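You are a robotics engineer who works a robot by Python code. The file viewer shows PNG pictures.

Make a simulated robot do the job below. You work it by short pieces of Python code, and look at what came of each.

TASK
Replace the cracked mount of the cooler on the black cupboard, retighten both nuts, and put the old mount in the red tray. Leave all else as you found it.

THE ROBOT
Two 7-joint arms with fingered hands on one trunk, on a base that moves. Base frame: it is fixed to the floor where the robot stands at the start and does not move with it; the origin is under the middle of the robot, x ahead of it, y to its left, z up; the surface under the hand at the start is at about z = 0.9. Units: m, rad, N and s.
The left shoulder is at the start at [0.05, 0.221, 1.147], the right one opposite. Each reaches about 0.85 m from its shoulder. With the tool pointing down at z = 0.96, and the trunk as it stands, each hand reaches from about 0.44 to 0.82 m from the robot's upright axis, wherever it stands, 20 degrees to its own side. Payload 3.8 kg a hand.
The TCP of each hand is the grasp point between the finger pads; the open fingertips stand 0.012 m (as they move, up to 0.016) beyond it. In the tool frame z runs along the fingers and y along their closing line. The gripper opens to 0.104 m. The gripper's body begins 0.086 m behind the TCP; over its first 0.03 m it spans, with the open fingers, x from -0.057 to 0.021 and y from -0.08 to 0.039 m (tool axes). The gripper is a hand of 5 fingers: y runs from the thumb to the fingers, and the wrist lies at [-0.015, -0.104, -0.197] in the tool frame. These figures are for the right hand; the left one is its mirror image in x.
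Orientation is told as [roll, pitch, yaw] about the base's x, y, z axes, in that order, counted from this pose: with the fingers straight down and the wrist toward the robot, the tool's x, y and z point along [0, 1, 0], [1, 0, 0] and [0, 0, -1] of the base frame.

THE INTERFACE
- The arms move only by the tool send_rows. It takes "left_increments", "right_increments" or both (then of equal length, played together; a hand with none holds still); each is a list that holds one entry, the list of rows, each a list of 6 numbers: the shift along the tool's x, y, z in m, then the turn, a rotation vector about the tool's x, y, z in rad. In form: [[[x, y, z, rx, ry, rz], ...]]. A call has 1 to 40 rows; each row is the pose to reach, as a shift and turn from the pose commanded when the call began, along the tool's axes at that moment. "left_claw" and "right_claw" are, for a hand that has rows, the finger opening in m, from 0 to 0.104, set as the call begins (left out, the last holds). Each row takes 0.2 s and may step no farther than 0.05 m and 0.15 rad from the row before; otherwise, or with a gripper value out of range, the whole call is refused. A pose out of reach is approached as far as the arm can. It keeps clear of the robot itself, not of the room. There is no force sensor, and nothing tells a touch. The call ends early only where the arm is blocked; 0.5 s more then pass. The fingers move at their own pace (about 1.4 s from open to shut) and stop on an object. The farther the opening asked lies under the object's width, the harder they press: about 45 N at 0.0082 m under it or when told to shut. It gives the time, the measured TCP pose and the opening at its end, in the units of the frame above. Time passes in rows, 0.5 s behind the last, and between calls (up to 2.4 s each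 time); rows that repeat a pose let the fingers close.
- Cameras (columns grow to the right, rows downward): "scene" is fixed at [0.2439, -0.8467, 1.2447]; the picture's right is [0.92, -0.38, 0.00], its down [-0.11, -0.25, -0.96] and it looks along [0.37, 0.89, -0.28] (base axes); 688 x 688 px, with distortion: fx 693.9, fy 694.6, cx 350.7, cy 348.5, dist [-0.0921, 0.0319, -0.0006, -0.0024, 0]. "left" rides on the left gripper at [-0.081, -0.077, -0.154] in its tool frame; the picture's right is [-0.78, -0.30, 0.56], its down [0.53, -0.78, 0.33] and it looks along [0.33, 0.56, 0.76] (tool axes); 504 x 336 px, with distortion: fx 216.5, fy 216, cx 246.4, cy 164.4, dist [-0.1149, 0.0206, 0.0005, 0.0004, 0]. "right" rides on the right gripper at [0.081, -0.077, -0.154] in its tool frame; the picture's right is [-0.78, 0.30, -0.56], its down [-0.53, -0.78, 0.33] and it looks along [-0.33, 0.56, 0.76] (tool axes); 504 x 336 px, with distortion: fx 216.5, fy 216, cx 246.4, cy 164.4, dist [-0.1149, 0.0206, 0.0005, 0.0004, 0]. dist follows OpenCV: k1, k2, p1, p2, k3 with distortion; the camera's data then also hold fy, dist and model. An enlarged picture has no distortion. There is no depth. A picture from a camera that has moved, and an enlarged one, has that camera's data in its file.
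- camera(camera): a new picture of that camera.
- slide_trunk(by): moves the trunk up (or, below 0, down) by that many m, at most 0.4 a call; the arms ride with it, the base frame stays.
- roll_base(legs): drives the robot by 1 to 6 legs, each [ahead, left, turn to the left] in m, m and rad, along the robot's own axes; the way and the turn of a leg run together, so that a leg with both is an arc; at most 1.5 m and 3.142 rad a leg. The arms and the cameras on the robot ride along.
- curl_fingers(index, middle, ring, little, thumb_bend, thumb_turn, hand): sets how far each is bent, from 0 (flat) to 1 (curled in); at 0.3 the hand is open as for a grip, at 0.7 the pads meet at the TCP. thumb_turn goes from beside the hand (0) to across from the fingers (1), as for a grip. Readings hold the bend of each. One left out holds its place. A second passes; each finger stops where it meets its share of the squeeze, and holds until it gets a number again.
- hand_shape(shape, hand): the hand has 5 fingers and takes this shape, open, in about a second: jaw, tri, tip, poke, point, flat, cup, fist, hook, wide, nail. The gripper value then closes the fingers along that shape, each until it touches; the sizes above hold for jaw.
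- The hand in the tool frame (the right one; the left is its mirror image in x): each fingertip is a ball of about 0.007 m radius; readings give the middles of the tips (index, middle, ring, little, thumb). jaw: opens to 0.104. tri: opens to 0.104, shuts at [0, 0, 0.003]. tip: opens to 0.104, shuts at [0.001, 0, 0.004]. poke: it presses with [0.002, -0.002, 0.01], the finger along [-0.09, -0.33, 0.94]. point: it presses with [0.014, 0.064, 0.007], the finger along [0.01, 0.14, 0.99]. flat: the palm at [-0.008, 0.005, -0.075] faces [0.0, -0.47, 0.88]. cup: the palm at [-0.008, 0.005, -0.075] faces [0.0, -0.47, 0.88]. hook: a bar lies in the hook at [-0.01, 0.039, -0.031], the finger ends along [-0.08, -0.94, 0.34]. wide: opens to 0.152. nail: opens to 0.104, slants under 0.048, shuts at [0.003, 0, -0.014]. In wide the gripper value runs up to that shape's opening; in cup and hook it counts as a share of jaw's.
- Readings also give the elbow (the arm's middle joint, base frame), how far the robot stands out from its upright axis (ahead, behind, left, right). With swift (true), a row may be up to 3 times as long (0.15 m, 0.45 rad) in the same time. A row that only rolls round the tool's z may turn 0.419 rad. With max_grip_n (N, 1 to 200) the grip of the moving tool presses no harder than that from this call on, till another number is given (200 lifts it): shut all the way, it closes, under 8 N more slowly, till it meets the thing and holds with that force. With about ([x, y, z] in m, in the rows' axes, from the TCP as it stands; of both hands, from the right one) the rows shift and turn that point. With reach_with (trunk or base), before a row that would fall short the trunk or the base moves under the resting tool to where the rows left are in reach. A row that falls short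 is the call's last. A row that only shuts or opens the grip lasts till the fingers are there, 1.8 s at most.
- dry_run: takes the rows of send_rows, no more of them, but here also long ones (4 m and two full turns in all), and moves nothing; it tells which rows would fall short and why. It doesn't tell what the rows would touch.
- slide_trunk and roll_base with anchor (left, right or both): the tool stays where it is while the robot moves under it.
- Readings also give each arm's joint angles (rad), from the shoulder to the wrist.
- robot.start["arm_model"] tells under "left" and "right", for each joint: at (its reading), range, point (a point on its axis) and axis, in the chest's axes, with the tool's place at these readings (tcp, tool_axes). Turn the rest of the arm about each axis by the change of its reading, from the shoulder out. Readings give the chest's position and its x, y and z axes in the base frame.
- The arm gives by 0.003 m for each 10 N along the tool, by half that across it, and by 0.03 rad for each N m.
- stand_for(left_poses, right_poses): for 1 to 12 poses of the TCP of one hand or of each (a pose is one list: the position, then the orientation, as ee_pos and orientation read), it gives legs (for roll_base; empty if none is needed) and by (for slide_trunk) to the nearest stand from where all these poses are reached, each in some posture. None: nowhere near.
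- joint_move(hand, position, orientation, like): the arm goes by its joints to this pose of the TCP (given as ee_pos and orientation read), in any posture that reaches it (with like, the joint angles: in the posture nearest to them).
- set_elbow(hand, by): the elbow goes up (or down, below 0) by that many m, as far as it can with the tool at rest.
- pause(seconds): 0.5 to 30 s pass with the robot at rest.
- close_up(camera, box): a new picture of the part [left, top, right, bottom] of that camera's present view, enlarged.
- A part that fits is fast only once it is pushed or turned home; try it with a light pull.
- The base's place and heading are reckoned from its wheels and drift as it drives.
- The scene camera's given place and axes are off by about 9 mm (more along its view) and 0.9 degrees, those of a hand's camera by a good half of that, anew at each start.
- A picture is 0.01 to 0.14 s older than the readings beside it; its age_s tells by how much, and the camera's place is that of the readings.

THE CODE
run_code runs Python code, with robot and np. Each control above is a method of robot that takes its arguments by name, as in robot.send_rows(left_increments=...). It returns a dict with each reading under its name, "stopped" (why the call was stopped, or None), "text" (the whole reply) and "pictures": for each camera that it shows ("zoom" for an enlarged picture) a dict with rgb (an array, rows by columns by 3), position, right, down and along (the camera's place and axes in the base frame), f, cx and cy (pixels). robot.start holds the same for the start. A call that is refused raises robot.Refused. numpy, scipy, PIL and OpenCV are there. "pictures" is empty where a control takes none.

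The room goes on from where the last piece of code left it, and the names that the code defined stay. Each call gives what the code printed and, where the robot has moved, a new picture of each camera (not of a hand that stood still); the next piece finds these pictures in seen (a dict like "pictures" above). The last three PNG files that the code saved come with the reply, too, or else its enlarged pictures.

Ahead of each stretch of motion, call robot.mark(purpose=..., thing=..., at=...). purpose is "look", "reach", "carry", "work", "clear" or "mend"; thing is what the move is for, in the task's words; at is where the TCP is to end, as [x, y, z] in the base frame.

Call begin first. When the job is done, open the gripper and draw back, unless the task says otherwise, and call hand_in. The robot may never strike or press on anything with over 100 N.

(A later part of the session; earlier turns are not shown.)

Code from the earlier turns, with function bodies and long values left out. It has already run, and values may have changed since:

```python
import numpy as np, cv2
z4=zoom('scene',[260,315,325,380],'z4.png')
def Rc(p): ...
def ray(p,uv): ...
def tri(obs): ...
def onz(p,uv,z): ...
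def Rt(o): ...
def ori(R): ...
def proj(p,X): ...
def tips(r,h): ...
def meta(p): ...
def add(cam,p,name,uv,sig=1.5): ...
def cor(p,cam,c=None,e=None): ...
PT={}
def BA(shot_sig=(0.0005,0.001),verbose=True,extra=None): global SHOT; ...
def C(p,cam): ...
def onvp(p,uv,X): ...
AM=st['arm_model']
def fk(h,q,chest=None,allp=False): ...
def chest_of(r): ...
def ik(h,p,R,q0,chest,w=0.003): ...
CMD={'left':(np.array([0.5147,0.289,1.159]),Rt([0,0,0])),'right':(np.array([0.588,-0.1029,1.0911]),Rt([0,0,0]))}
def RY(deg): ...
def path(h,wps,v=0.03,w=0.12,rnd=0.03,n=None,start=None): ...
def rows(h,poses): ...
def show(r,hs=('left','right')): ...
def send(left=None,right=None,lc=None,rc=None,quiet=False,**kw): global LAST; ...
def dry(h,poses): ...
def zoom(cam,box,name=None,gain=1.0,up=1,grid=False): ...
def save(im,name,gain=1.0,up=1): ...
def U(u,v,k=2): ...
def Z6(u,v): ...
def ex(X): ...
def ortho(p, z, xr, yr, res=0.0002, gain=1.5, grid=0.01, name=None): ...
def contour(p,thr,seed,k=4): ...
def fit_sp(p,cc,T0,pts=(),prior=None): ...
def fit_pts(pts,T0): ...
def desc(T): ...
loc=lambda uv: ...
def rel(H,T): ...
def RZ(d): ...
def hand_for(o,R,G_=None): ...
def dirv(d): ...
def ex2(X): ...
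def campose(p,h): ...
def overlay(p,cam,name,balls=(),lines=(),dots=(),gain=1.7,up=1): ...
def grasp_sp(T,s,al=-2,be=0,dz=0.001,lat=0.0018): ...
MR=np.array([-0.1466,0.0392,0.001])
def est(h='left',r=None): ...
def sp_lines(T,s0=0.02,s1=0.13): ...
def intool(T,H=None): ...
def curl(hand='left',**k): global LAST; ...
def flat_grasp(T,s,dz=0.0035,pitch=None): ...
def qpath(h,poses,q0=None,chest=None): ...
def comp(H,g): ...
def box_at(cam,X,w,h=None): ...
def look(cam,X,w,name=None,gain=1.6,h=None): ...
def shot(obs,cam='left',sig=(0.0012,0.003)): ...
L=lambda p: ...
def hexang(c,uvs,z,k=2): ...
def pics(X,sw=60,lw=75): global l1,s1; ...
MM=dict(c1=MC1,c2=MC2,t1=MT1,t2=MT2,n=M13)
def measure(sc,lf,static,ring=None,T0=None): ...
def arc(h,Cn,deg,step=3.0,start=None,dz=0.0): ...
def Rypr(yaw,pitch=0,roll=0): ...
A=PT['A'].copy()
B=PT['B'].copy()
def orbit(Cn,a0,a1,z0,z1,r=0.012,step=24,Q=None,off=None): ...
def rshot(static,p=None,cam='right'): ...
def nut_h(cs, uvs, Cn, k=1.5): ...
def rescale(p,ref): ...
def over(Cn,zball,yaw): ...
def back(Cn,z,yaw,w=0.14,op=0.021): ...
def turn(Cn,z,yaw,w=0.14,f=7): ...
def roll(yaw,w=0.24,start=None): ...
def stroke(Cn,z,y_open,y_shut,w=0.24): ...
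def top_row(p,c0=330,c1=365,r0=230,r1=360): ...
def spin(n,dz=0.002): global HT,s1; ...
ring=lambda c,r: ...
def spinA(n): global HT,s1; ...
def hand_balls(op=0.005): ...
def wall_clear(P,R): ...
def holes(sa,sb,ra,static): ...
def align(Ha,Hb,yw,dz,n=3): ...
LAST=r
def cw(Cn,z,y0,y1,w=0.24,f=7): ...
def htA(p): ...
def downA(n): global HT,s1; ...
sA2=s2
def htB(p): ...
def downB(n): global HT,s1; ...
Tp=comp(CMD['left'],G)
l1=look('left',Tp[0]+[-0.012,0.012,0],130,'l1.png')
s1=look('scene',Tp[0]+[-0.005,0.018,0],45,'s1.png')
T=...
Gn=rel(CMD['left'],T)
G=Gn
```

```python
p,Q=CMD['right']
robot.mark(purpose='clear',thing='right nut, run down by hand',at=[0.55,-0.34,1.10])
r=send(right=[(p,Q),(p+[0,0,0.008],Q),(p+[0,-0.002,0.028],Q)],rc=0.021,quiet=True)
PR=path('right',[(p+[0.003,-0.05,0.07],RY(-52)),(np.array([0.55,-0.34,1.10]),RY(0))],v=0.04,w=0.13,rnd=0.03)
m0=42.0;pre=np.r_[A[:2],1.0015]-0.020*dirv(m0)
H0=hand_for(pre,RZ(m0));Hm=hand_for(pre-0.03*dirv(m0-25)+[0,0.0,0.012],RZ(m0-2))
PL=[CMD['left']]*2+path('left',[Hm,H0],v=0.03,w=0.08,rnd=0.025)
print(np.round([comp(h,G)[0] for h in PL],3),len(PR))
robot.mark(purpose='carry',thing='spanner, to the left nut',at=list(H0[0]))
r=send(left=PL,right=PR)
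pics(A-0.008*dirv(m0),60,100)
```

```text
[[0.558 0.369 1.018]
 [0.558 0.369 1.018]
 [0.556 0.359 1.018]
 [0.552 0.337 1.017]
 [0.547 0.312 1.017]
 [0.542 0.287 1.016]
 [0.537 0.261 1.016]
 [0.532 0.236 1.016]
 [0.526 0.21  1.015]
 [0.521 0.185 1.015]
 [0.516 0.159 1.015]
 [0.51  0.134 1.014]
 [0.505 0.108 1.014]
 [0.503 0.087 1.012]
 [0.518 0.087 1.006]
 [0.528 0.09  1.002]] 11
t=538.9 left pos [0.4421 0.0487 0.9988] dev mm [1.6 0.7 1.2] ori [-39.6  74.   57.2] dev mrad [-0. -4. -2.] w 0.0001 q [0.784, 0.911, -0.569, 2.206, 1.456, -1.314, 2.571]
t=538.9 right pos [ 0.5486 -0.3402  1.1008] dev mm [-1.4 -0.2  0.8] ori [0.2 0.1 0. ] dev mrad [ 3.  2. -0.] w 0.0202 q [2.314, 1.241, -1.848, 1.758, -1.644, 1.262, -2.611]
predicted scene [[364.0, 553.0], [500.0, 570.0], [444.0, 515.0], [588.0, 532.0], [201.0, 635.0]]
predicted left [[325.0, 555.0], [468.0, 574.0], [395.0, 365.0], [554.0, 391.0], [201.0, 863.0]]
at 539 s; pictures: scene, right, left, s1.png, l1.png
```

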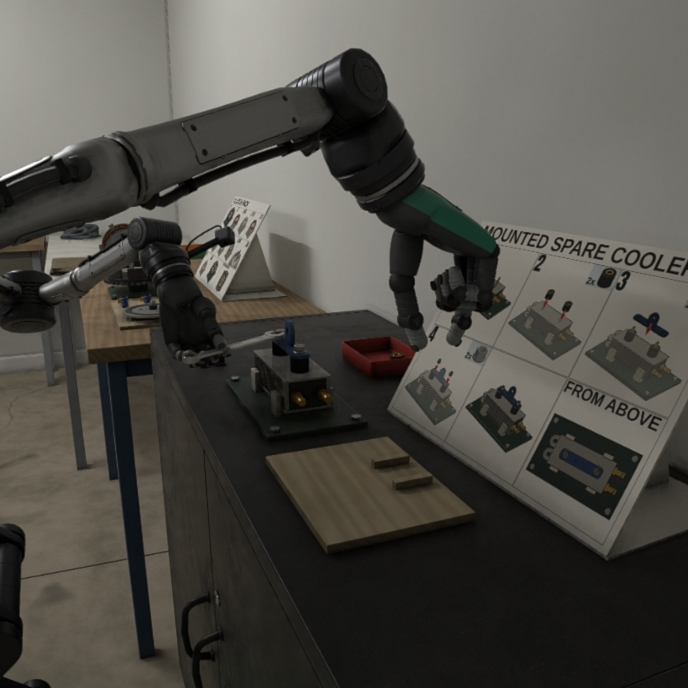

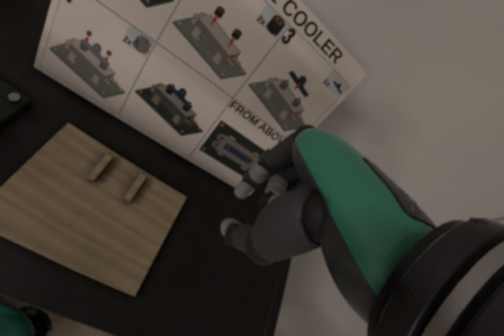

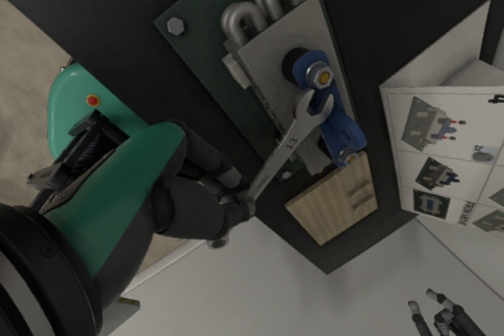

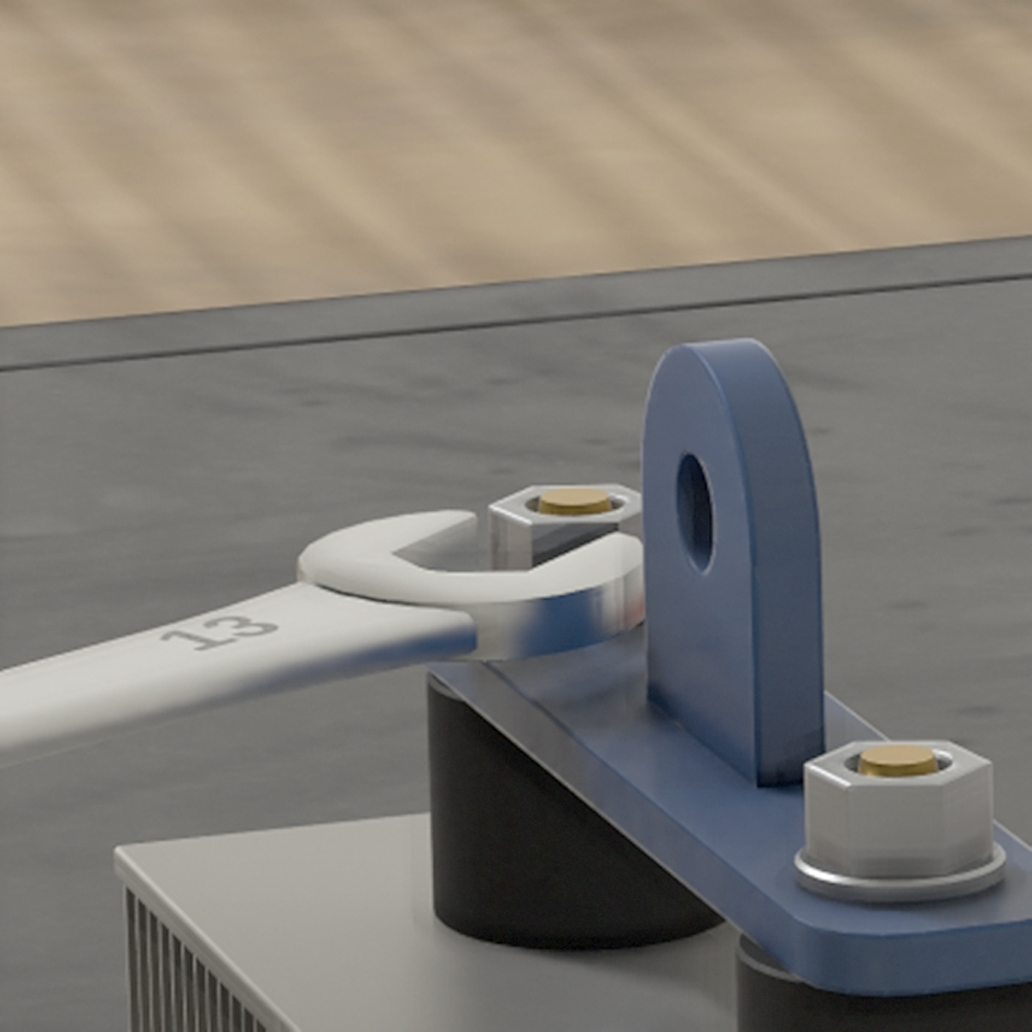

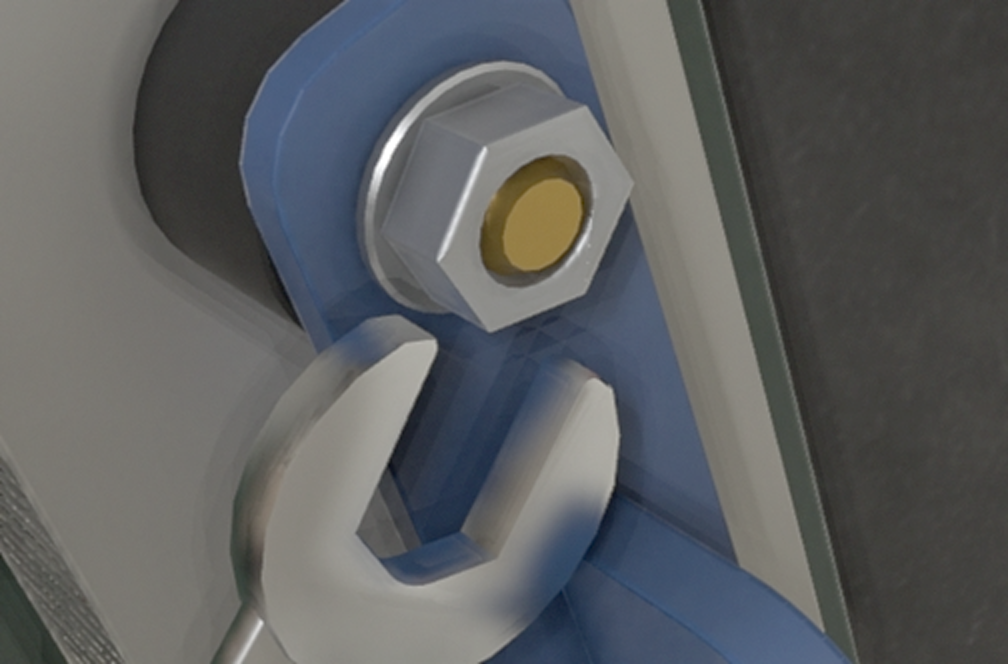

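```python
g1=look('scene',A-0.09*dirv(27),150,'g1.png')
print('ring pred',(proj(C(g1,'scene'),comp(CMD['left'],G)[0]+comp(CMD['left'],G)[1]@MR)+.5)*1.5-.5)
T,cl=measure({'c1':(393,553),'c2':(530,570),'t1':(473,513),'t2':(616,531),'n':(220,633)},{'c1':(357,535),'c2':(496,557),'t1':(437,343),'t2':(594,378)},[(A,(543,224))])
print('nut A',hexang(cl,[(486,148),(584,106),(633,184),(586,291),(492,331),(441,259)],1.0008)%60)
print('in spanner frame',T[1].T@(np.r_[A[:2],1.0]-T[0]))
sB=look('scene',B,60);nut_h(C(s1,'scene'),[(805,763),(848,784),(940,783),(991,759),(948,741),(857,742)],B)
ref=rescale(z4,sB)
save(np.vstack([cv2.resize(x[300:480,250:450],None,fx=4,fy=4,interpolation=cv2.INTER_CUBIC).transpose(1,0,2) for x in (sB['rgb'],ref)]).transpose(1,0,2),'cmp.png',1.6,1)
save(z4['rgb'],'z4.png',1.6,1);print(z4['f'],sB['f'])
```

```text
ring pred [[217.0109 603.6842]]
shot corr [-0.476  -0.3593  0.0333 -0.2827  0.3407 -0.3648] res [-0.  0.]
centre [0.5299 0.0888 1.0015] roll 0.2 pitch -0.3 mouth 40.4 [array([ 0.6, -0.5]), array([1.1, 0.6]), array([-0.8,  0.4]), array([-1.9, -0.8]), array([-0.5, -0.9]), array([-3. ,  0.1]), array([1.9, 0.2]), array([1.2, 0.7]), array([1. , 0.7])]
[0.5426 0.1031 1.0008] [0.0074 0.0075 0.0074 0.0075 0.0075 0.0074]
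nut A 42.16068278134918
in spanner frame [ 0.0189  0.0027 -0.0016]
hex top -0.39 mm over the stud top, angle 38.0, rms 1.1
7343.5 7943.4
at 539 s; pictures: g1.png, cmp.png, z4.png
```

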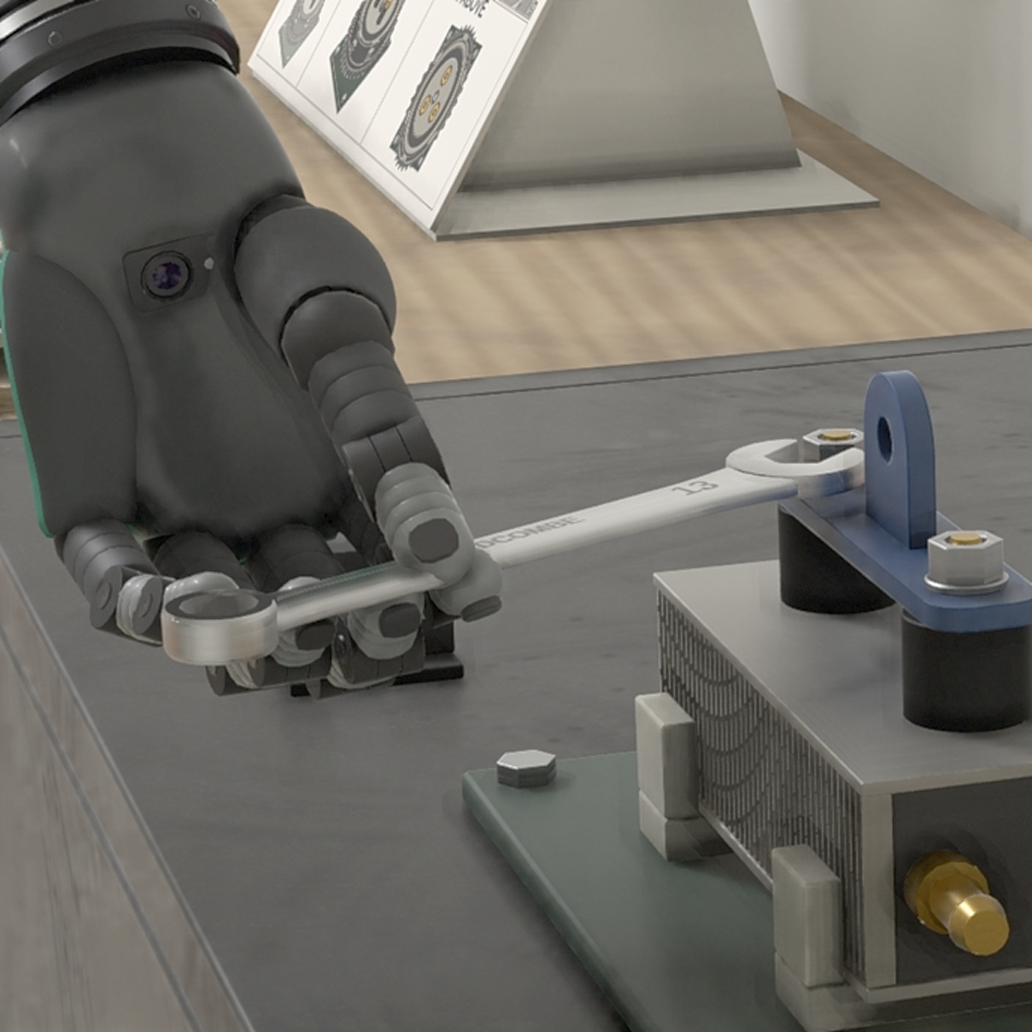

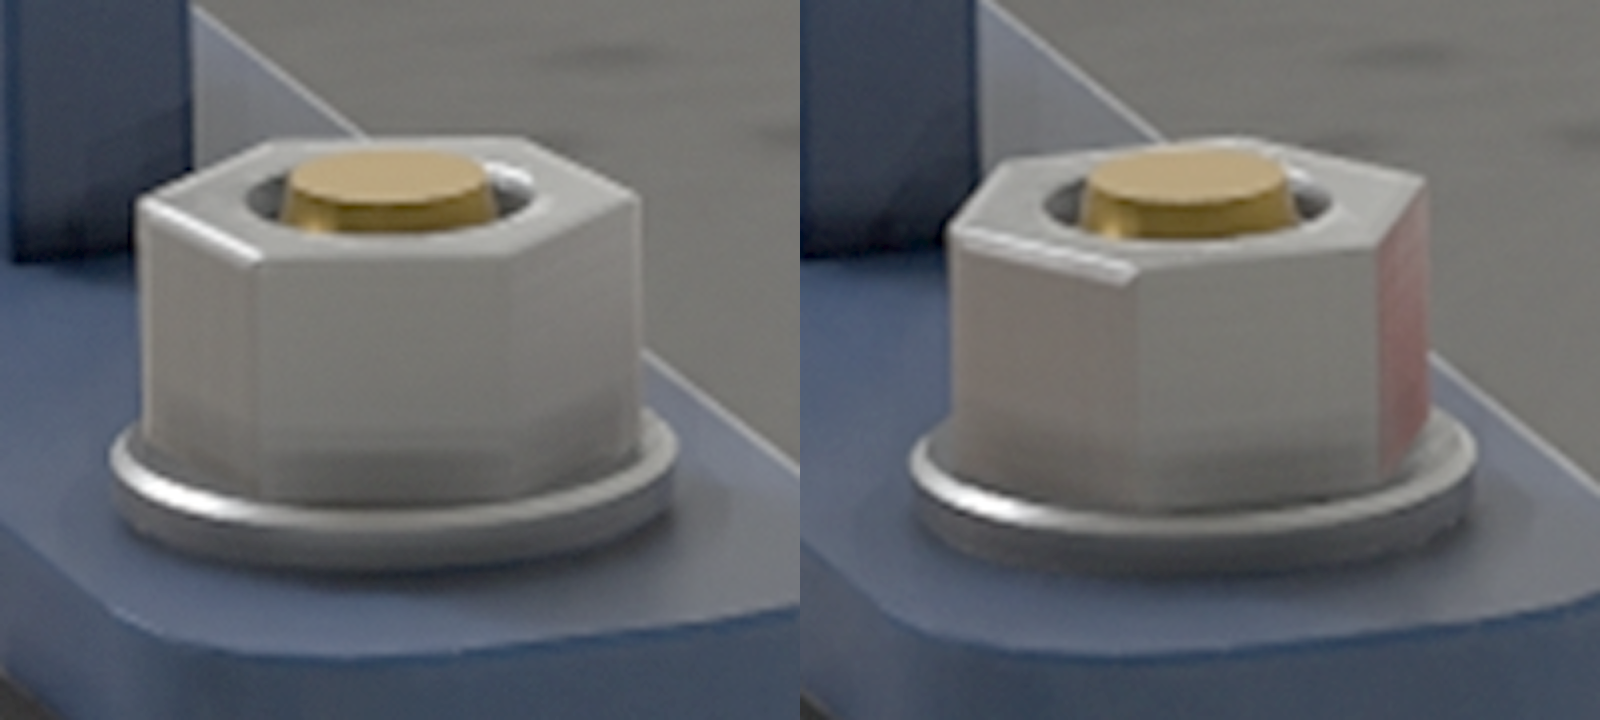

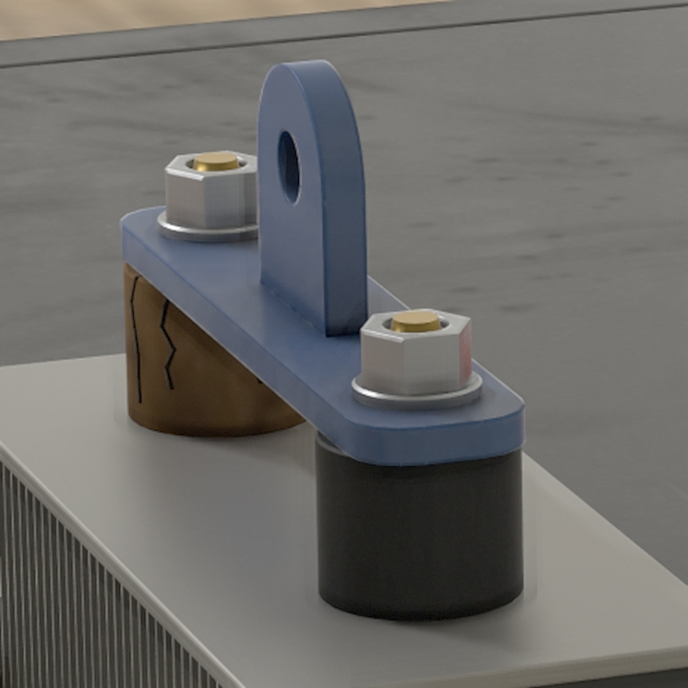

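```python
def bore_row(img,cs_,Cn,ht):
    # sub-pixel row of the bore's front edge (dark/gold above, bright top face below)
    u=proj(cs_,Cn+[0,0,ht]+0.0045*dirv(251))[0];c=int(round(u[0]));r0=int(round(u[1]))-6
    g=img[r0:r0+13,c-12:c+13,2].astype(float).mean(1);d=np.diff(g);i=np.argmax(d);w=np.maximum(d[max(i-2,0):i+3],0)
    return r0+.5+(w*np.arange(max(i-2,0),i+3)[:len(w)]).sum()/w.sum()
def rest(Cn,p=None):
    p=p or look('scene',Cn,60);c=C(p,'scene');k=abs(np.diff(proj(c,np.array([Cn,Cn+[0,0,0.001]]))[:,1])[0])
    d=(bore_row(rescale(z4,p),c,Cn,-0.0008)-bore_row(p['rgb'],c,Cn,-0.0007))/k;print(f'{d:.3f} mm above the first height = {d/1.25*360:.0f} deg');return d
rest(B,sB);rest(A,sA2)
T,cl=measure({'c1':(393,553),'c2':(530,570),'t1':(473,513),'t2':(616,531),'n':(220,633)},{'c1':(357,535),'c2':(496,557),'t1':(437,343),'t2':(594,378)},[(A,(543,224))],ring=(218,603))
G=rel(CMD['left'],T);m0=42.2;cA=np.r_[A[:2],1.0003]
ps=[hand_for(cA-d*dirv(m0),RZ(m0)) for d in (0.0175,0.0155,0.012,0.009)]
r=send(left=ps);pics(A-0.004*dirv(m0),60,100)
```

```text
0.169 mm above the first height = 49 deg
0.160 mm above the first height = 46 deg
shot corr [-0.476  -0.3593  0.0333 -0.2827  0.3407 -0.3648] res [-0.  0.]
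centre [0.5299 0.0888 1.0015] roll 0.2 pitch -0.3 mouth 40.5 [array([ 0.6, -0.4]), array([1.1, 0.5]), array([-1. ,  0.5]), array([-2., -1.]), array([-0.6, -0.9]), array([-2.9,  0. ]), array([1.6, 0.1]), array([1.1, 0.6]), array([1.4, 0.9]), array([-0.7, -0.1])]
t=540.2 left pos [0.4478 0.0534 0.9983] dev mm [ 0.1 -0.2  1.5] ori [-39.8  74.5  59. ] dev mrad [-2. -1.  1.] w 0.0001 q [0.77, 0.922, -0.559, 2.203, 1.447, -1.297, 2.59]
predicted scene [[397.0, 555.0], [532.0, 571.0], [475.0, 517.0], [619.0, 534.0], [238.0, 636.0]]
predicted left [[346.0, 453.0], [487.0, 478.0], [426.0, 260.0], [583.0, 294.0], [205.0, 766.0]]
at 540 s; pictures: scene, left, s1.png, l1.png
```

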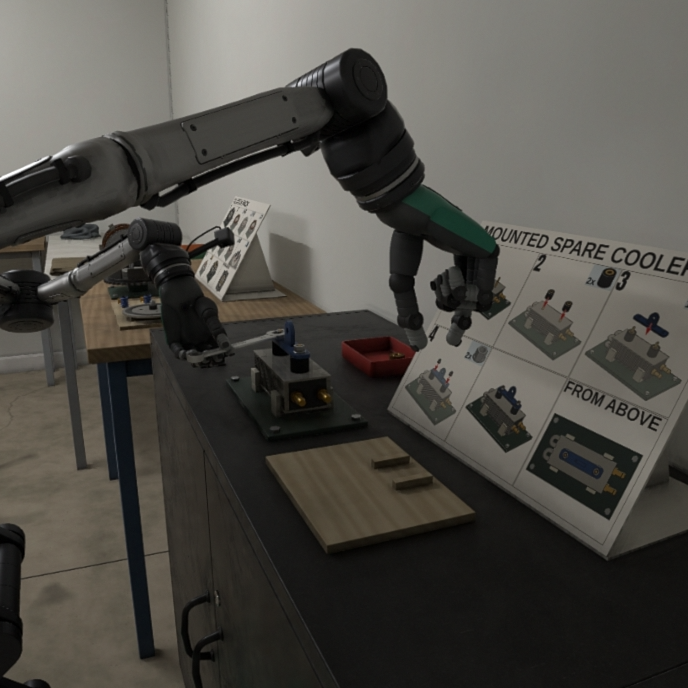

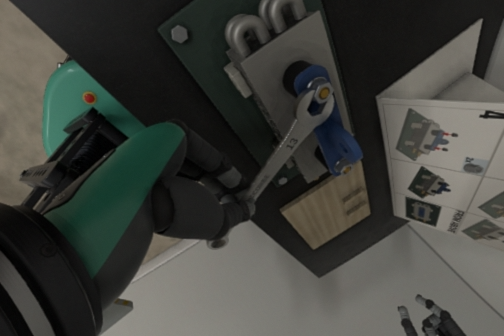

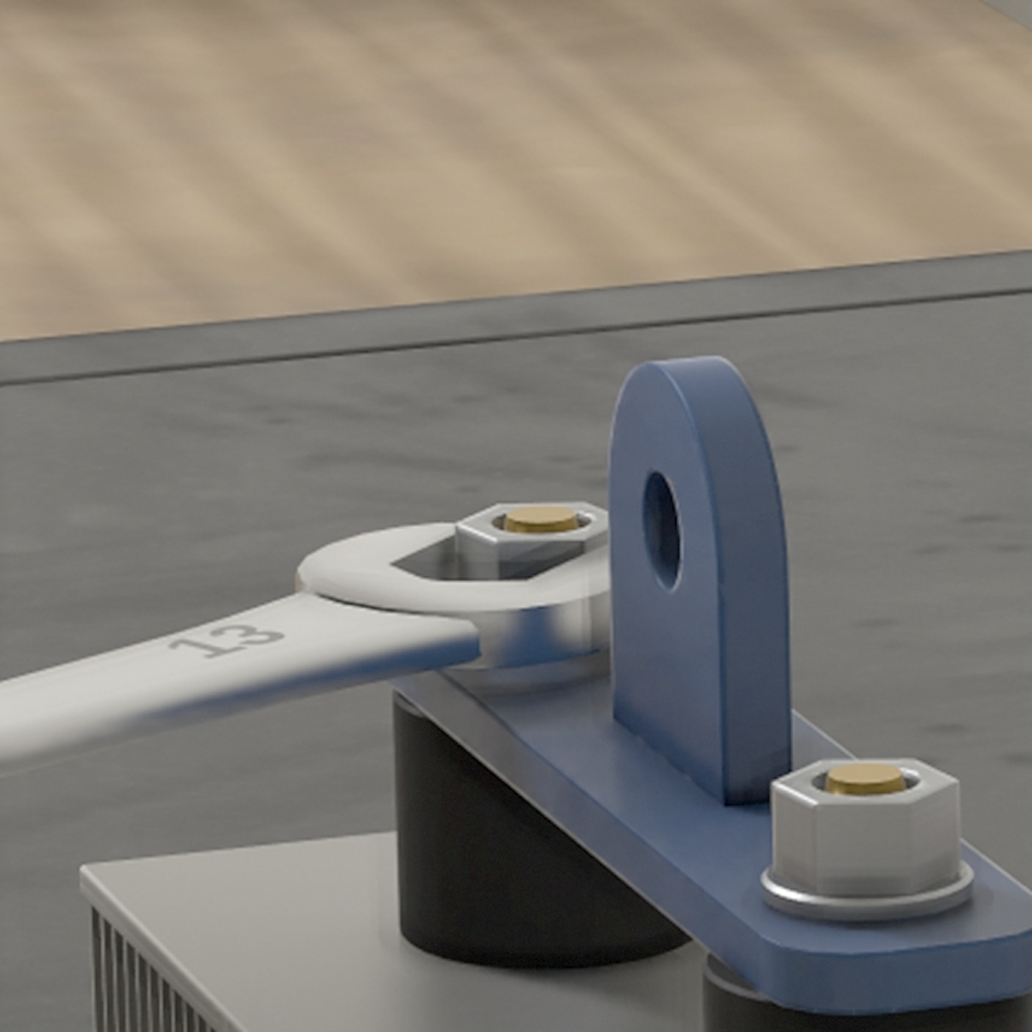

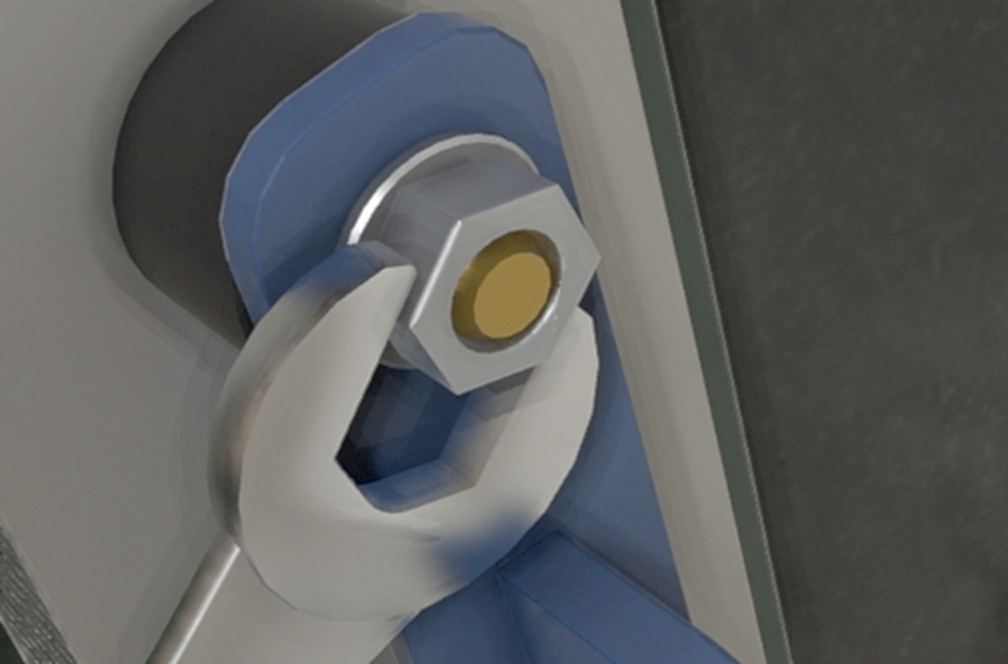

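```python
T,cl=measure({'c1':(392,563),'c2':(527,579),'n':(228,642)},{'c1':(334,459),'c2':(475,485),'t1':(415,266)},[(A,(512,294))])
print('nut in spanner frame',T[1].T@(np.r_[A[:2],1.0]-T[0]))
G=rel(CMD['left'],T);cA=np.r_[A[:2],1.0000]
ps=[hand_for(cA-d*dirv(m0),RZ(m0)) for d in (0.006,0.0025,0.0,-0.0006)]
print(np.round([x[0]-CMD['left'][0] for x in ps],4))
r=send(left=ps);pics(A,60,100)
```

```text
shot corr [-0.1384 -0.0828  0.0022 -0.061   0.0992 -0.1043] res [-0.  0.]
centre [0.5351 0.0965 0.9997] roll -0.3 pitch 0.6 mouth 41.8 [array([ 1. , -0.3]), array([ 0.8, -0.1]), array([0.1, 0.2]), array([-1.1,  0.7]), array([-1.5,  0.7]), array([ 0.2, -0. ])]
nut in spanner frame [ 0.01   -0.0001  0.0004]
[[ 0.0033  0.002  -0.0004]
 [ 0.0059  0.0044 -0.0004]
 [ 0.0078  0.006  -0.0004]
 [ 0.0082  0.0064 -0.0004]]
t=541.2 left pos [0.4543 0.0594 0.9964] dev mm [-1.6 -0.7  0. ] ori [-39.   73.9  60. ] dev mrad [-2.  1. -1.] w 0.0001 q [0.78, 0.923, -0.557, 2.18, 1.449, -1.307, 2.576]
predicted scene [[437.0, 550.0], [571.0, 566.0], [513.0, 513.0], [656.0, 530.0], [280.0, 630.0]]
predicted left [[388.0, 375.0], [529.0, 402.0], [468.0, 181.0], [625.0, 217.0], [246.0, 692.0]]
at 541 s; pictures: scene, left, s1.png, l1.png
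```

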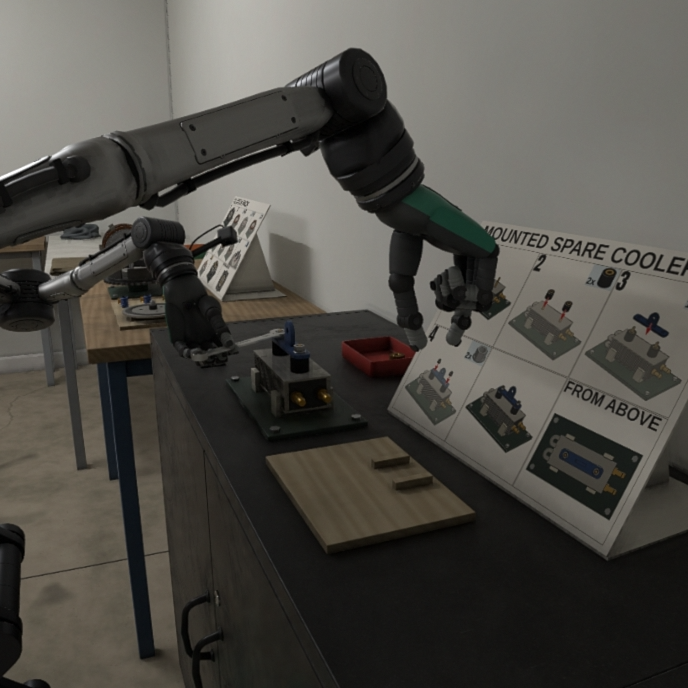

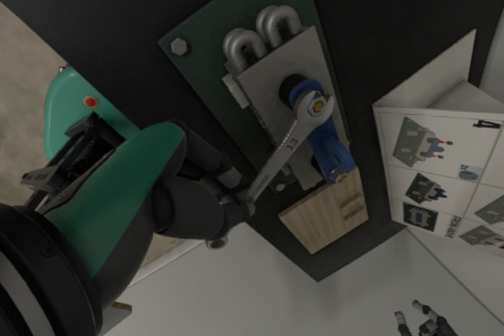

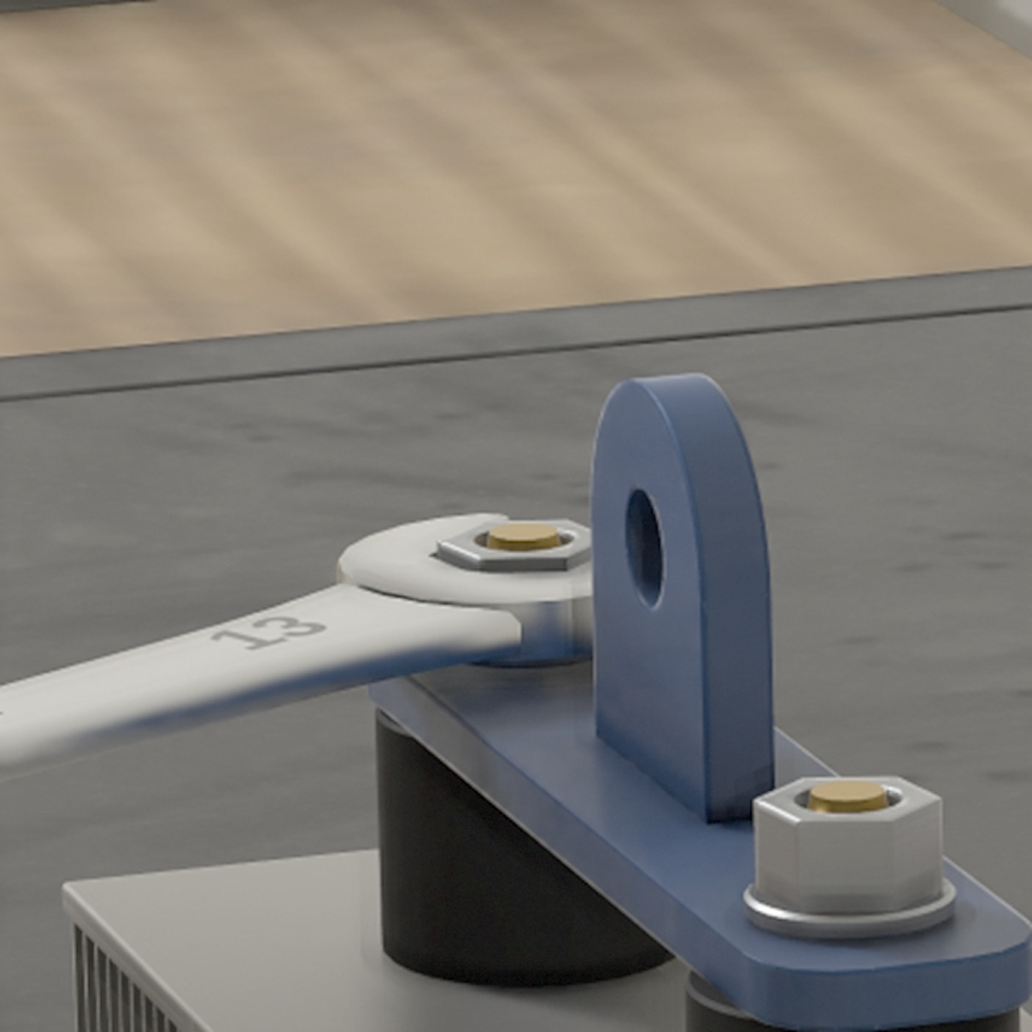

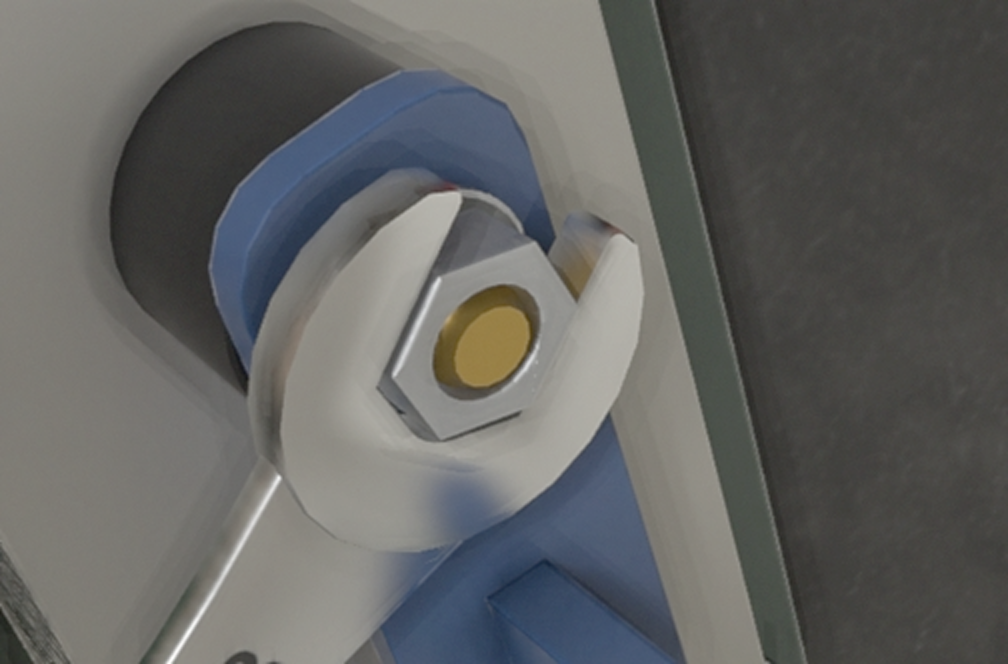

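```python
def state(Cn):
    global l1,g1,s1
    Tp=comp(CMD['left'],G);m=np.degrees(np.arctan2(Tp[1][1,0],Tp[1][0,0]))
    pe=est('left');d=CMD['left'][0]-Cn;d[2]=0;d/=np.linalg.norm(d);t=np.cross([0,0,1],d)
    print('cmd mouth',round(m,1),'hand lag mm (ccw +)',round(1e3*(pe-CMD['left'][0])@t,2),'radial',round(1e3*(pe-CMD['left'][0])@d,2),'tips',LAST['left_fingertips'][0],LAST['left_fingertips'][1],LAST['left_fingertips'][4])
    l1=look('left',Cn-0.004*dirv(m),110,'l1.png');g1=look('scene',Cn-0.075*dirv(m-15),140,'g1.png')
    print('ring pred',np.round((proj(C(g1,'scene'),Tp[0]+Tp[1]@MR)[0]+.5)*1.5-.5))
state(A)
robot.mark(purpose='work',thing='tighten the left nut with the spanner',at=list(arc('left',A,-45)[-1][0]))
r=send(left=arc('left',A,-32,3.2));state(A);rest(A)
```

```text
dev mm cam [-1.1  0.3  1. ] fk [-1.   0.8  0.9] ee [-1.6 -0.7  0. ]
cmd mouth 42.2 hand lag mm (ccw +) -0.71 radial 1.04 tips [-0.005, 0.0053, 0.0037] [0.0117, 0.0028, 0.0035] [0.0014, -0.005, 0.0035]
ring pred [209. 604.]
t=543.6 left pos [0.4441 0.1137 0.9948] dev mm [-2.2  1.2 -1.6] ori [-39.   74.1  27.8] dev mrad [-3.  5. -5.] w 0.0001 q [0.897, 0.855, -0.548, 1.801, 1.796, -1.656, 1.843]
dev mm cam [-2.6 -0.2  0. ] fk [-1.4  1.6 -0.2] ee [-2.2  1.2 -1.6]
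cmd mouth 10.2 hand lag mm (ccw +) -0.67 radial 2.11 tips [-0.006, 0.0039, 0.0043] [0.0107, 0.0026, 0.0027] [-0.0002, -0.0054, 0.003]
ring pred [129. 556.]
0.098 mm above the first height = 28 deg
at 544 s; pictures: scene, left, l1.png, g1.png
```

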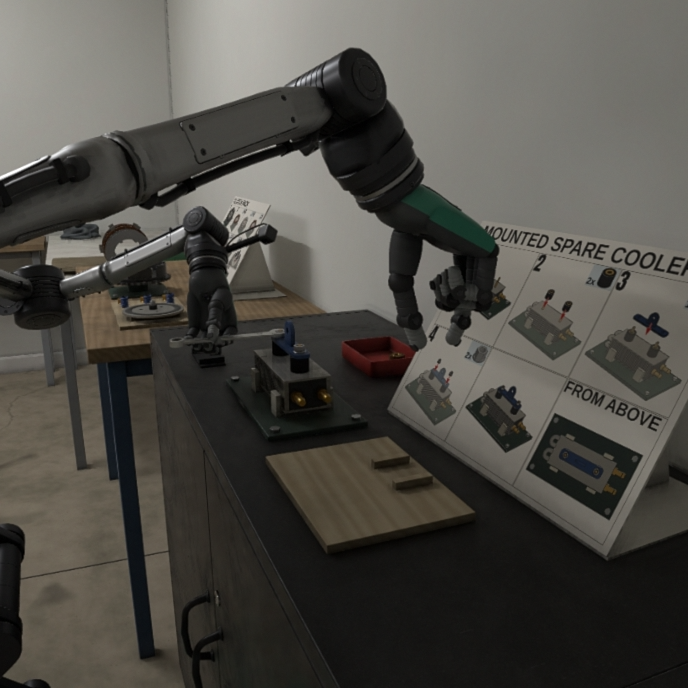

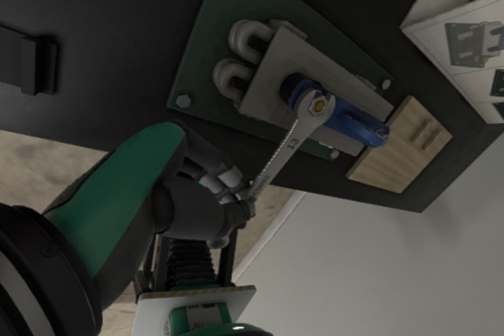

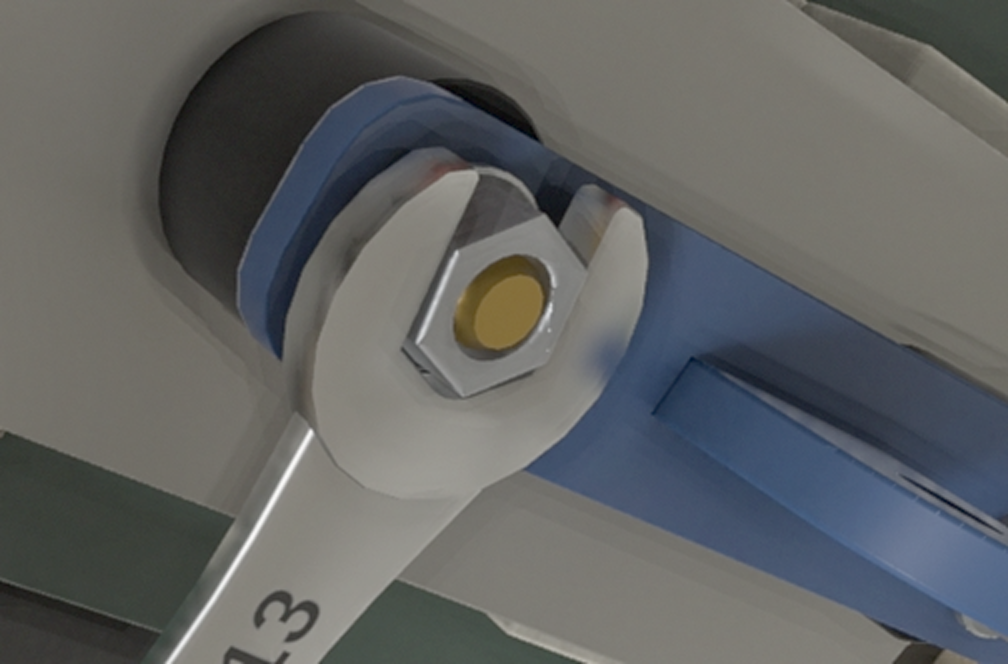

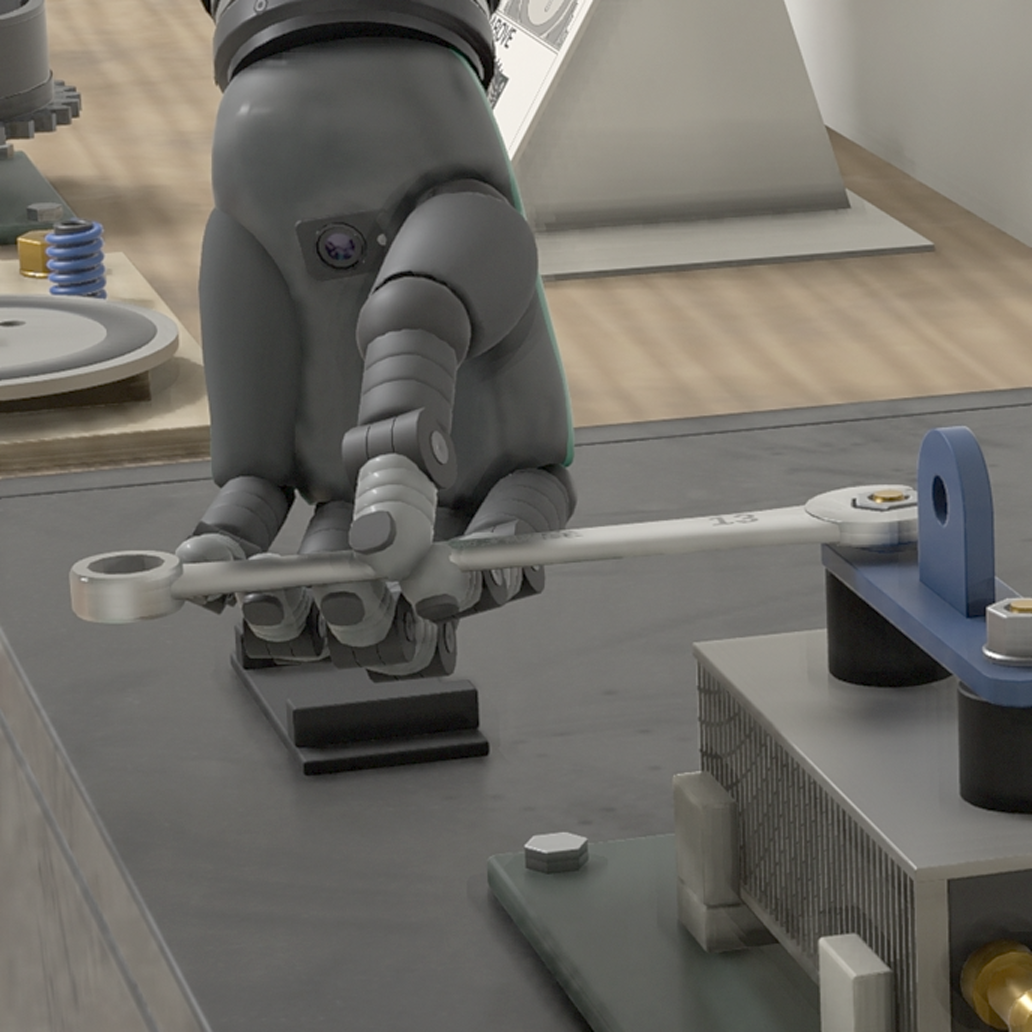

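```python
def nutang(Cn,stud,corners,jaw=None):
    e=shot([(l1,Cn,U(*stud),1.)]);cl=cor(l1,'left',e=e);a=hexang(cl,corners,1.0007)
    print('nut angle',round(a,1))
    if jaw:
        P=[onz(cl,U(*uv),0.9997) for uv in jaw];v=P[0]-P[1];print('spanner mouth',round(np.degrees(np.arctan2(v[1],v[0])-np.arctan2(*(MM['t1']-MM['n'])[[1,0]])),1))
    return a
nutang(A,(508,311),[(454,251),(540,213),(587,267),(548,361),(462,396),(415,341)])
r=send(left=arc('left',A,-12,2.4));state(A);rest(A)
```

```text
shot corr [ 0.6708  0.1657 -0.2165  0.2614 -0.5022  0.4255] res [ 0.  -0.1]
[0.5426 0.1033 1.0007] [0.0074 0.0074 0.0076 0.0078 0.0076 0.0075]
nut angle 13.2
t=545.1 left pos [0.4482 0.1343 0.9961] dev mm [-2.1  2.  -0.3] ori [-38.9  74.   16. ] dev mrad [-1.  3. -3.] w 0.0001 q [1.014, 0.796, -0.625, 1.614, 1.833, -1.815, 1.609]
dev mm cam [-0.3  0.8  0. ] fk [-2.7  1.2  0.7] ee [-2.1  2.  -0.3]
cmd mouth -1.8 hand lag mm (ccw +) -0.72 radial 2.0 tips [-0.006, 0.0039, 0.0043] [0.0107, 0.0026, 0.0027] [-0.0002, -0.0054, 0.003]
ring pred [140. 531.]
0.069 mm above the first height = 20 deg
at 545 s; pictures: scene, left, l1.png, g1.png
```

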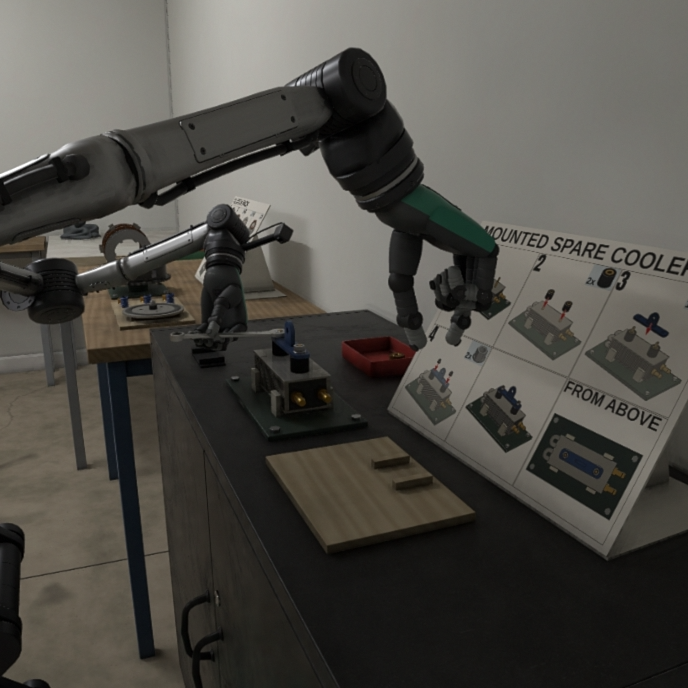

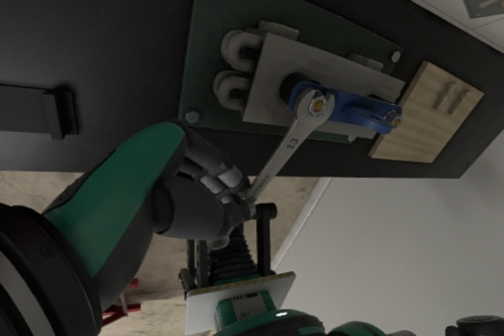

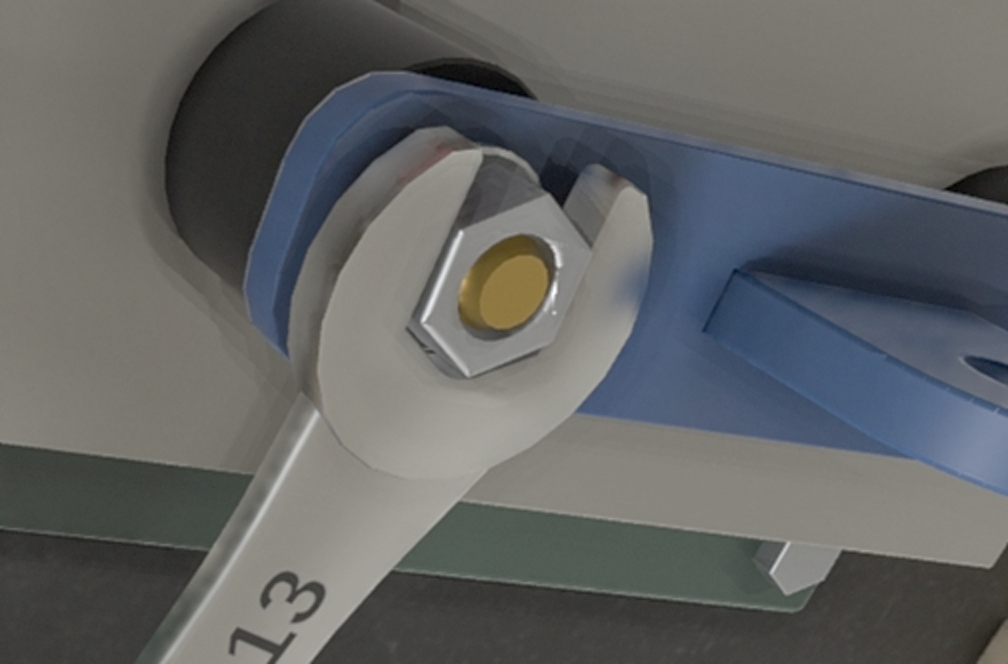

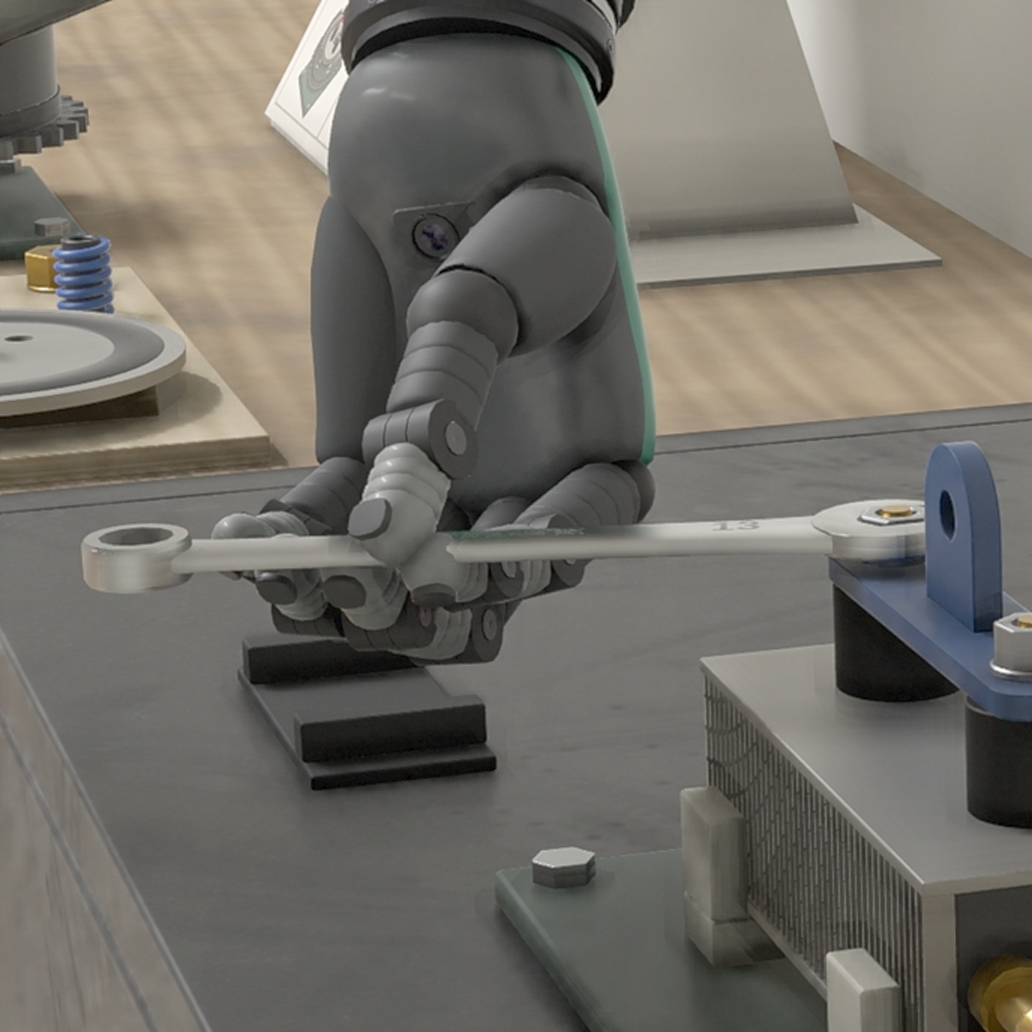

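```python
nutang(A,(514,291),[(458,231),(545,192),(592,247),(553,342),(468,376),(419,321)])
r=send(left=arc('left',A,-9,1.8));state(A);rest(A)
```

```text
shot corr [-1.073   0.0102  0.2961 -0.1772  0.8464 -0.6714] res [-0.   0.1]
[0.5426 0.1034 1.0007] [0.0074 0.0075 0.0076 0.0079 0.0076 0.0076]
nut angle 1.1
t=546.6 left pos [0.4535 0.1479 0.9968] dev mm [-2.5  1.5  0.4] ori [-39.2  74.    7. ] dev mrad [-2.  4.  3.] w 0.0001 q [1.192, 0.803, -0.834, 1.463, 1.923, -1.855, 1.415]
dev mm cam [-1.6  1.6  0.8] fk [-2.3  1.3  1.5] ee [-2.5  1.5  0.4]
cmd mouth -10.8 hand lag mm (ccw +) -0.33 radial 2.58 tips [-0.0067, 0.0046, 0.0039] [0.0107, 0.0026, 0.0027] [-0.0002, -0.0054, 0.003]
ring pred [156. 517.]
0.023 mm above the first height = 7 deg
at 547 s; pictures: scene, left, l1.png, g1.png
```

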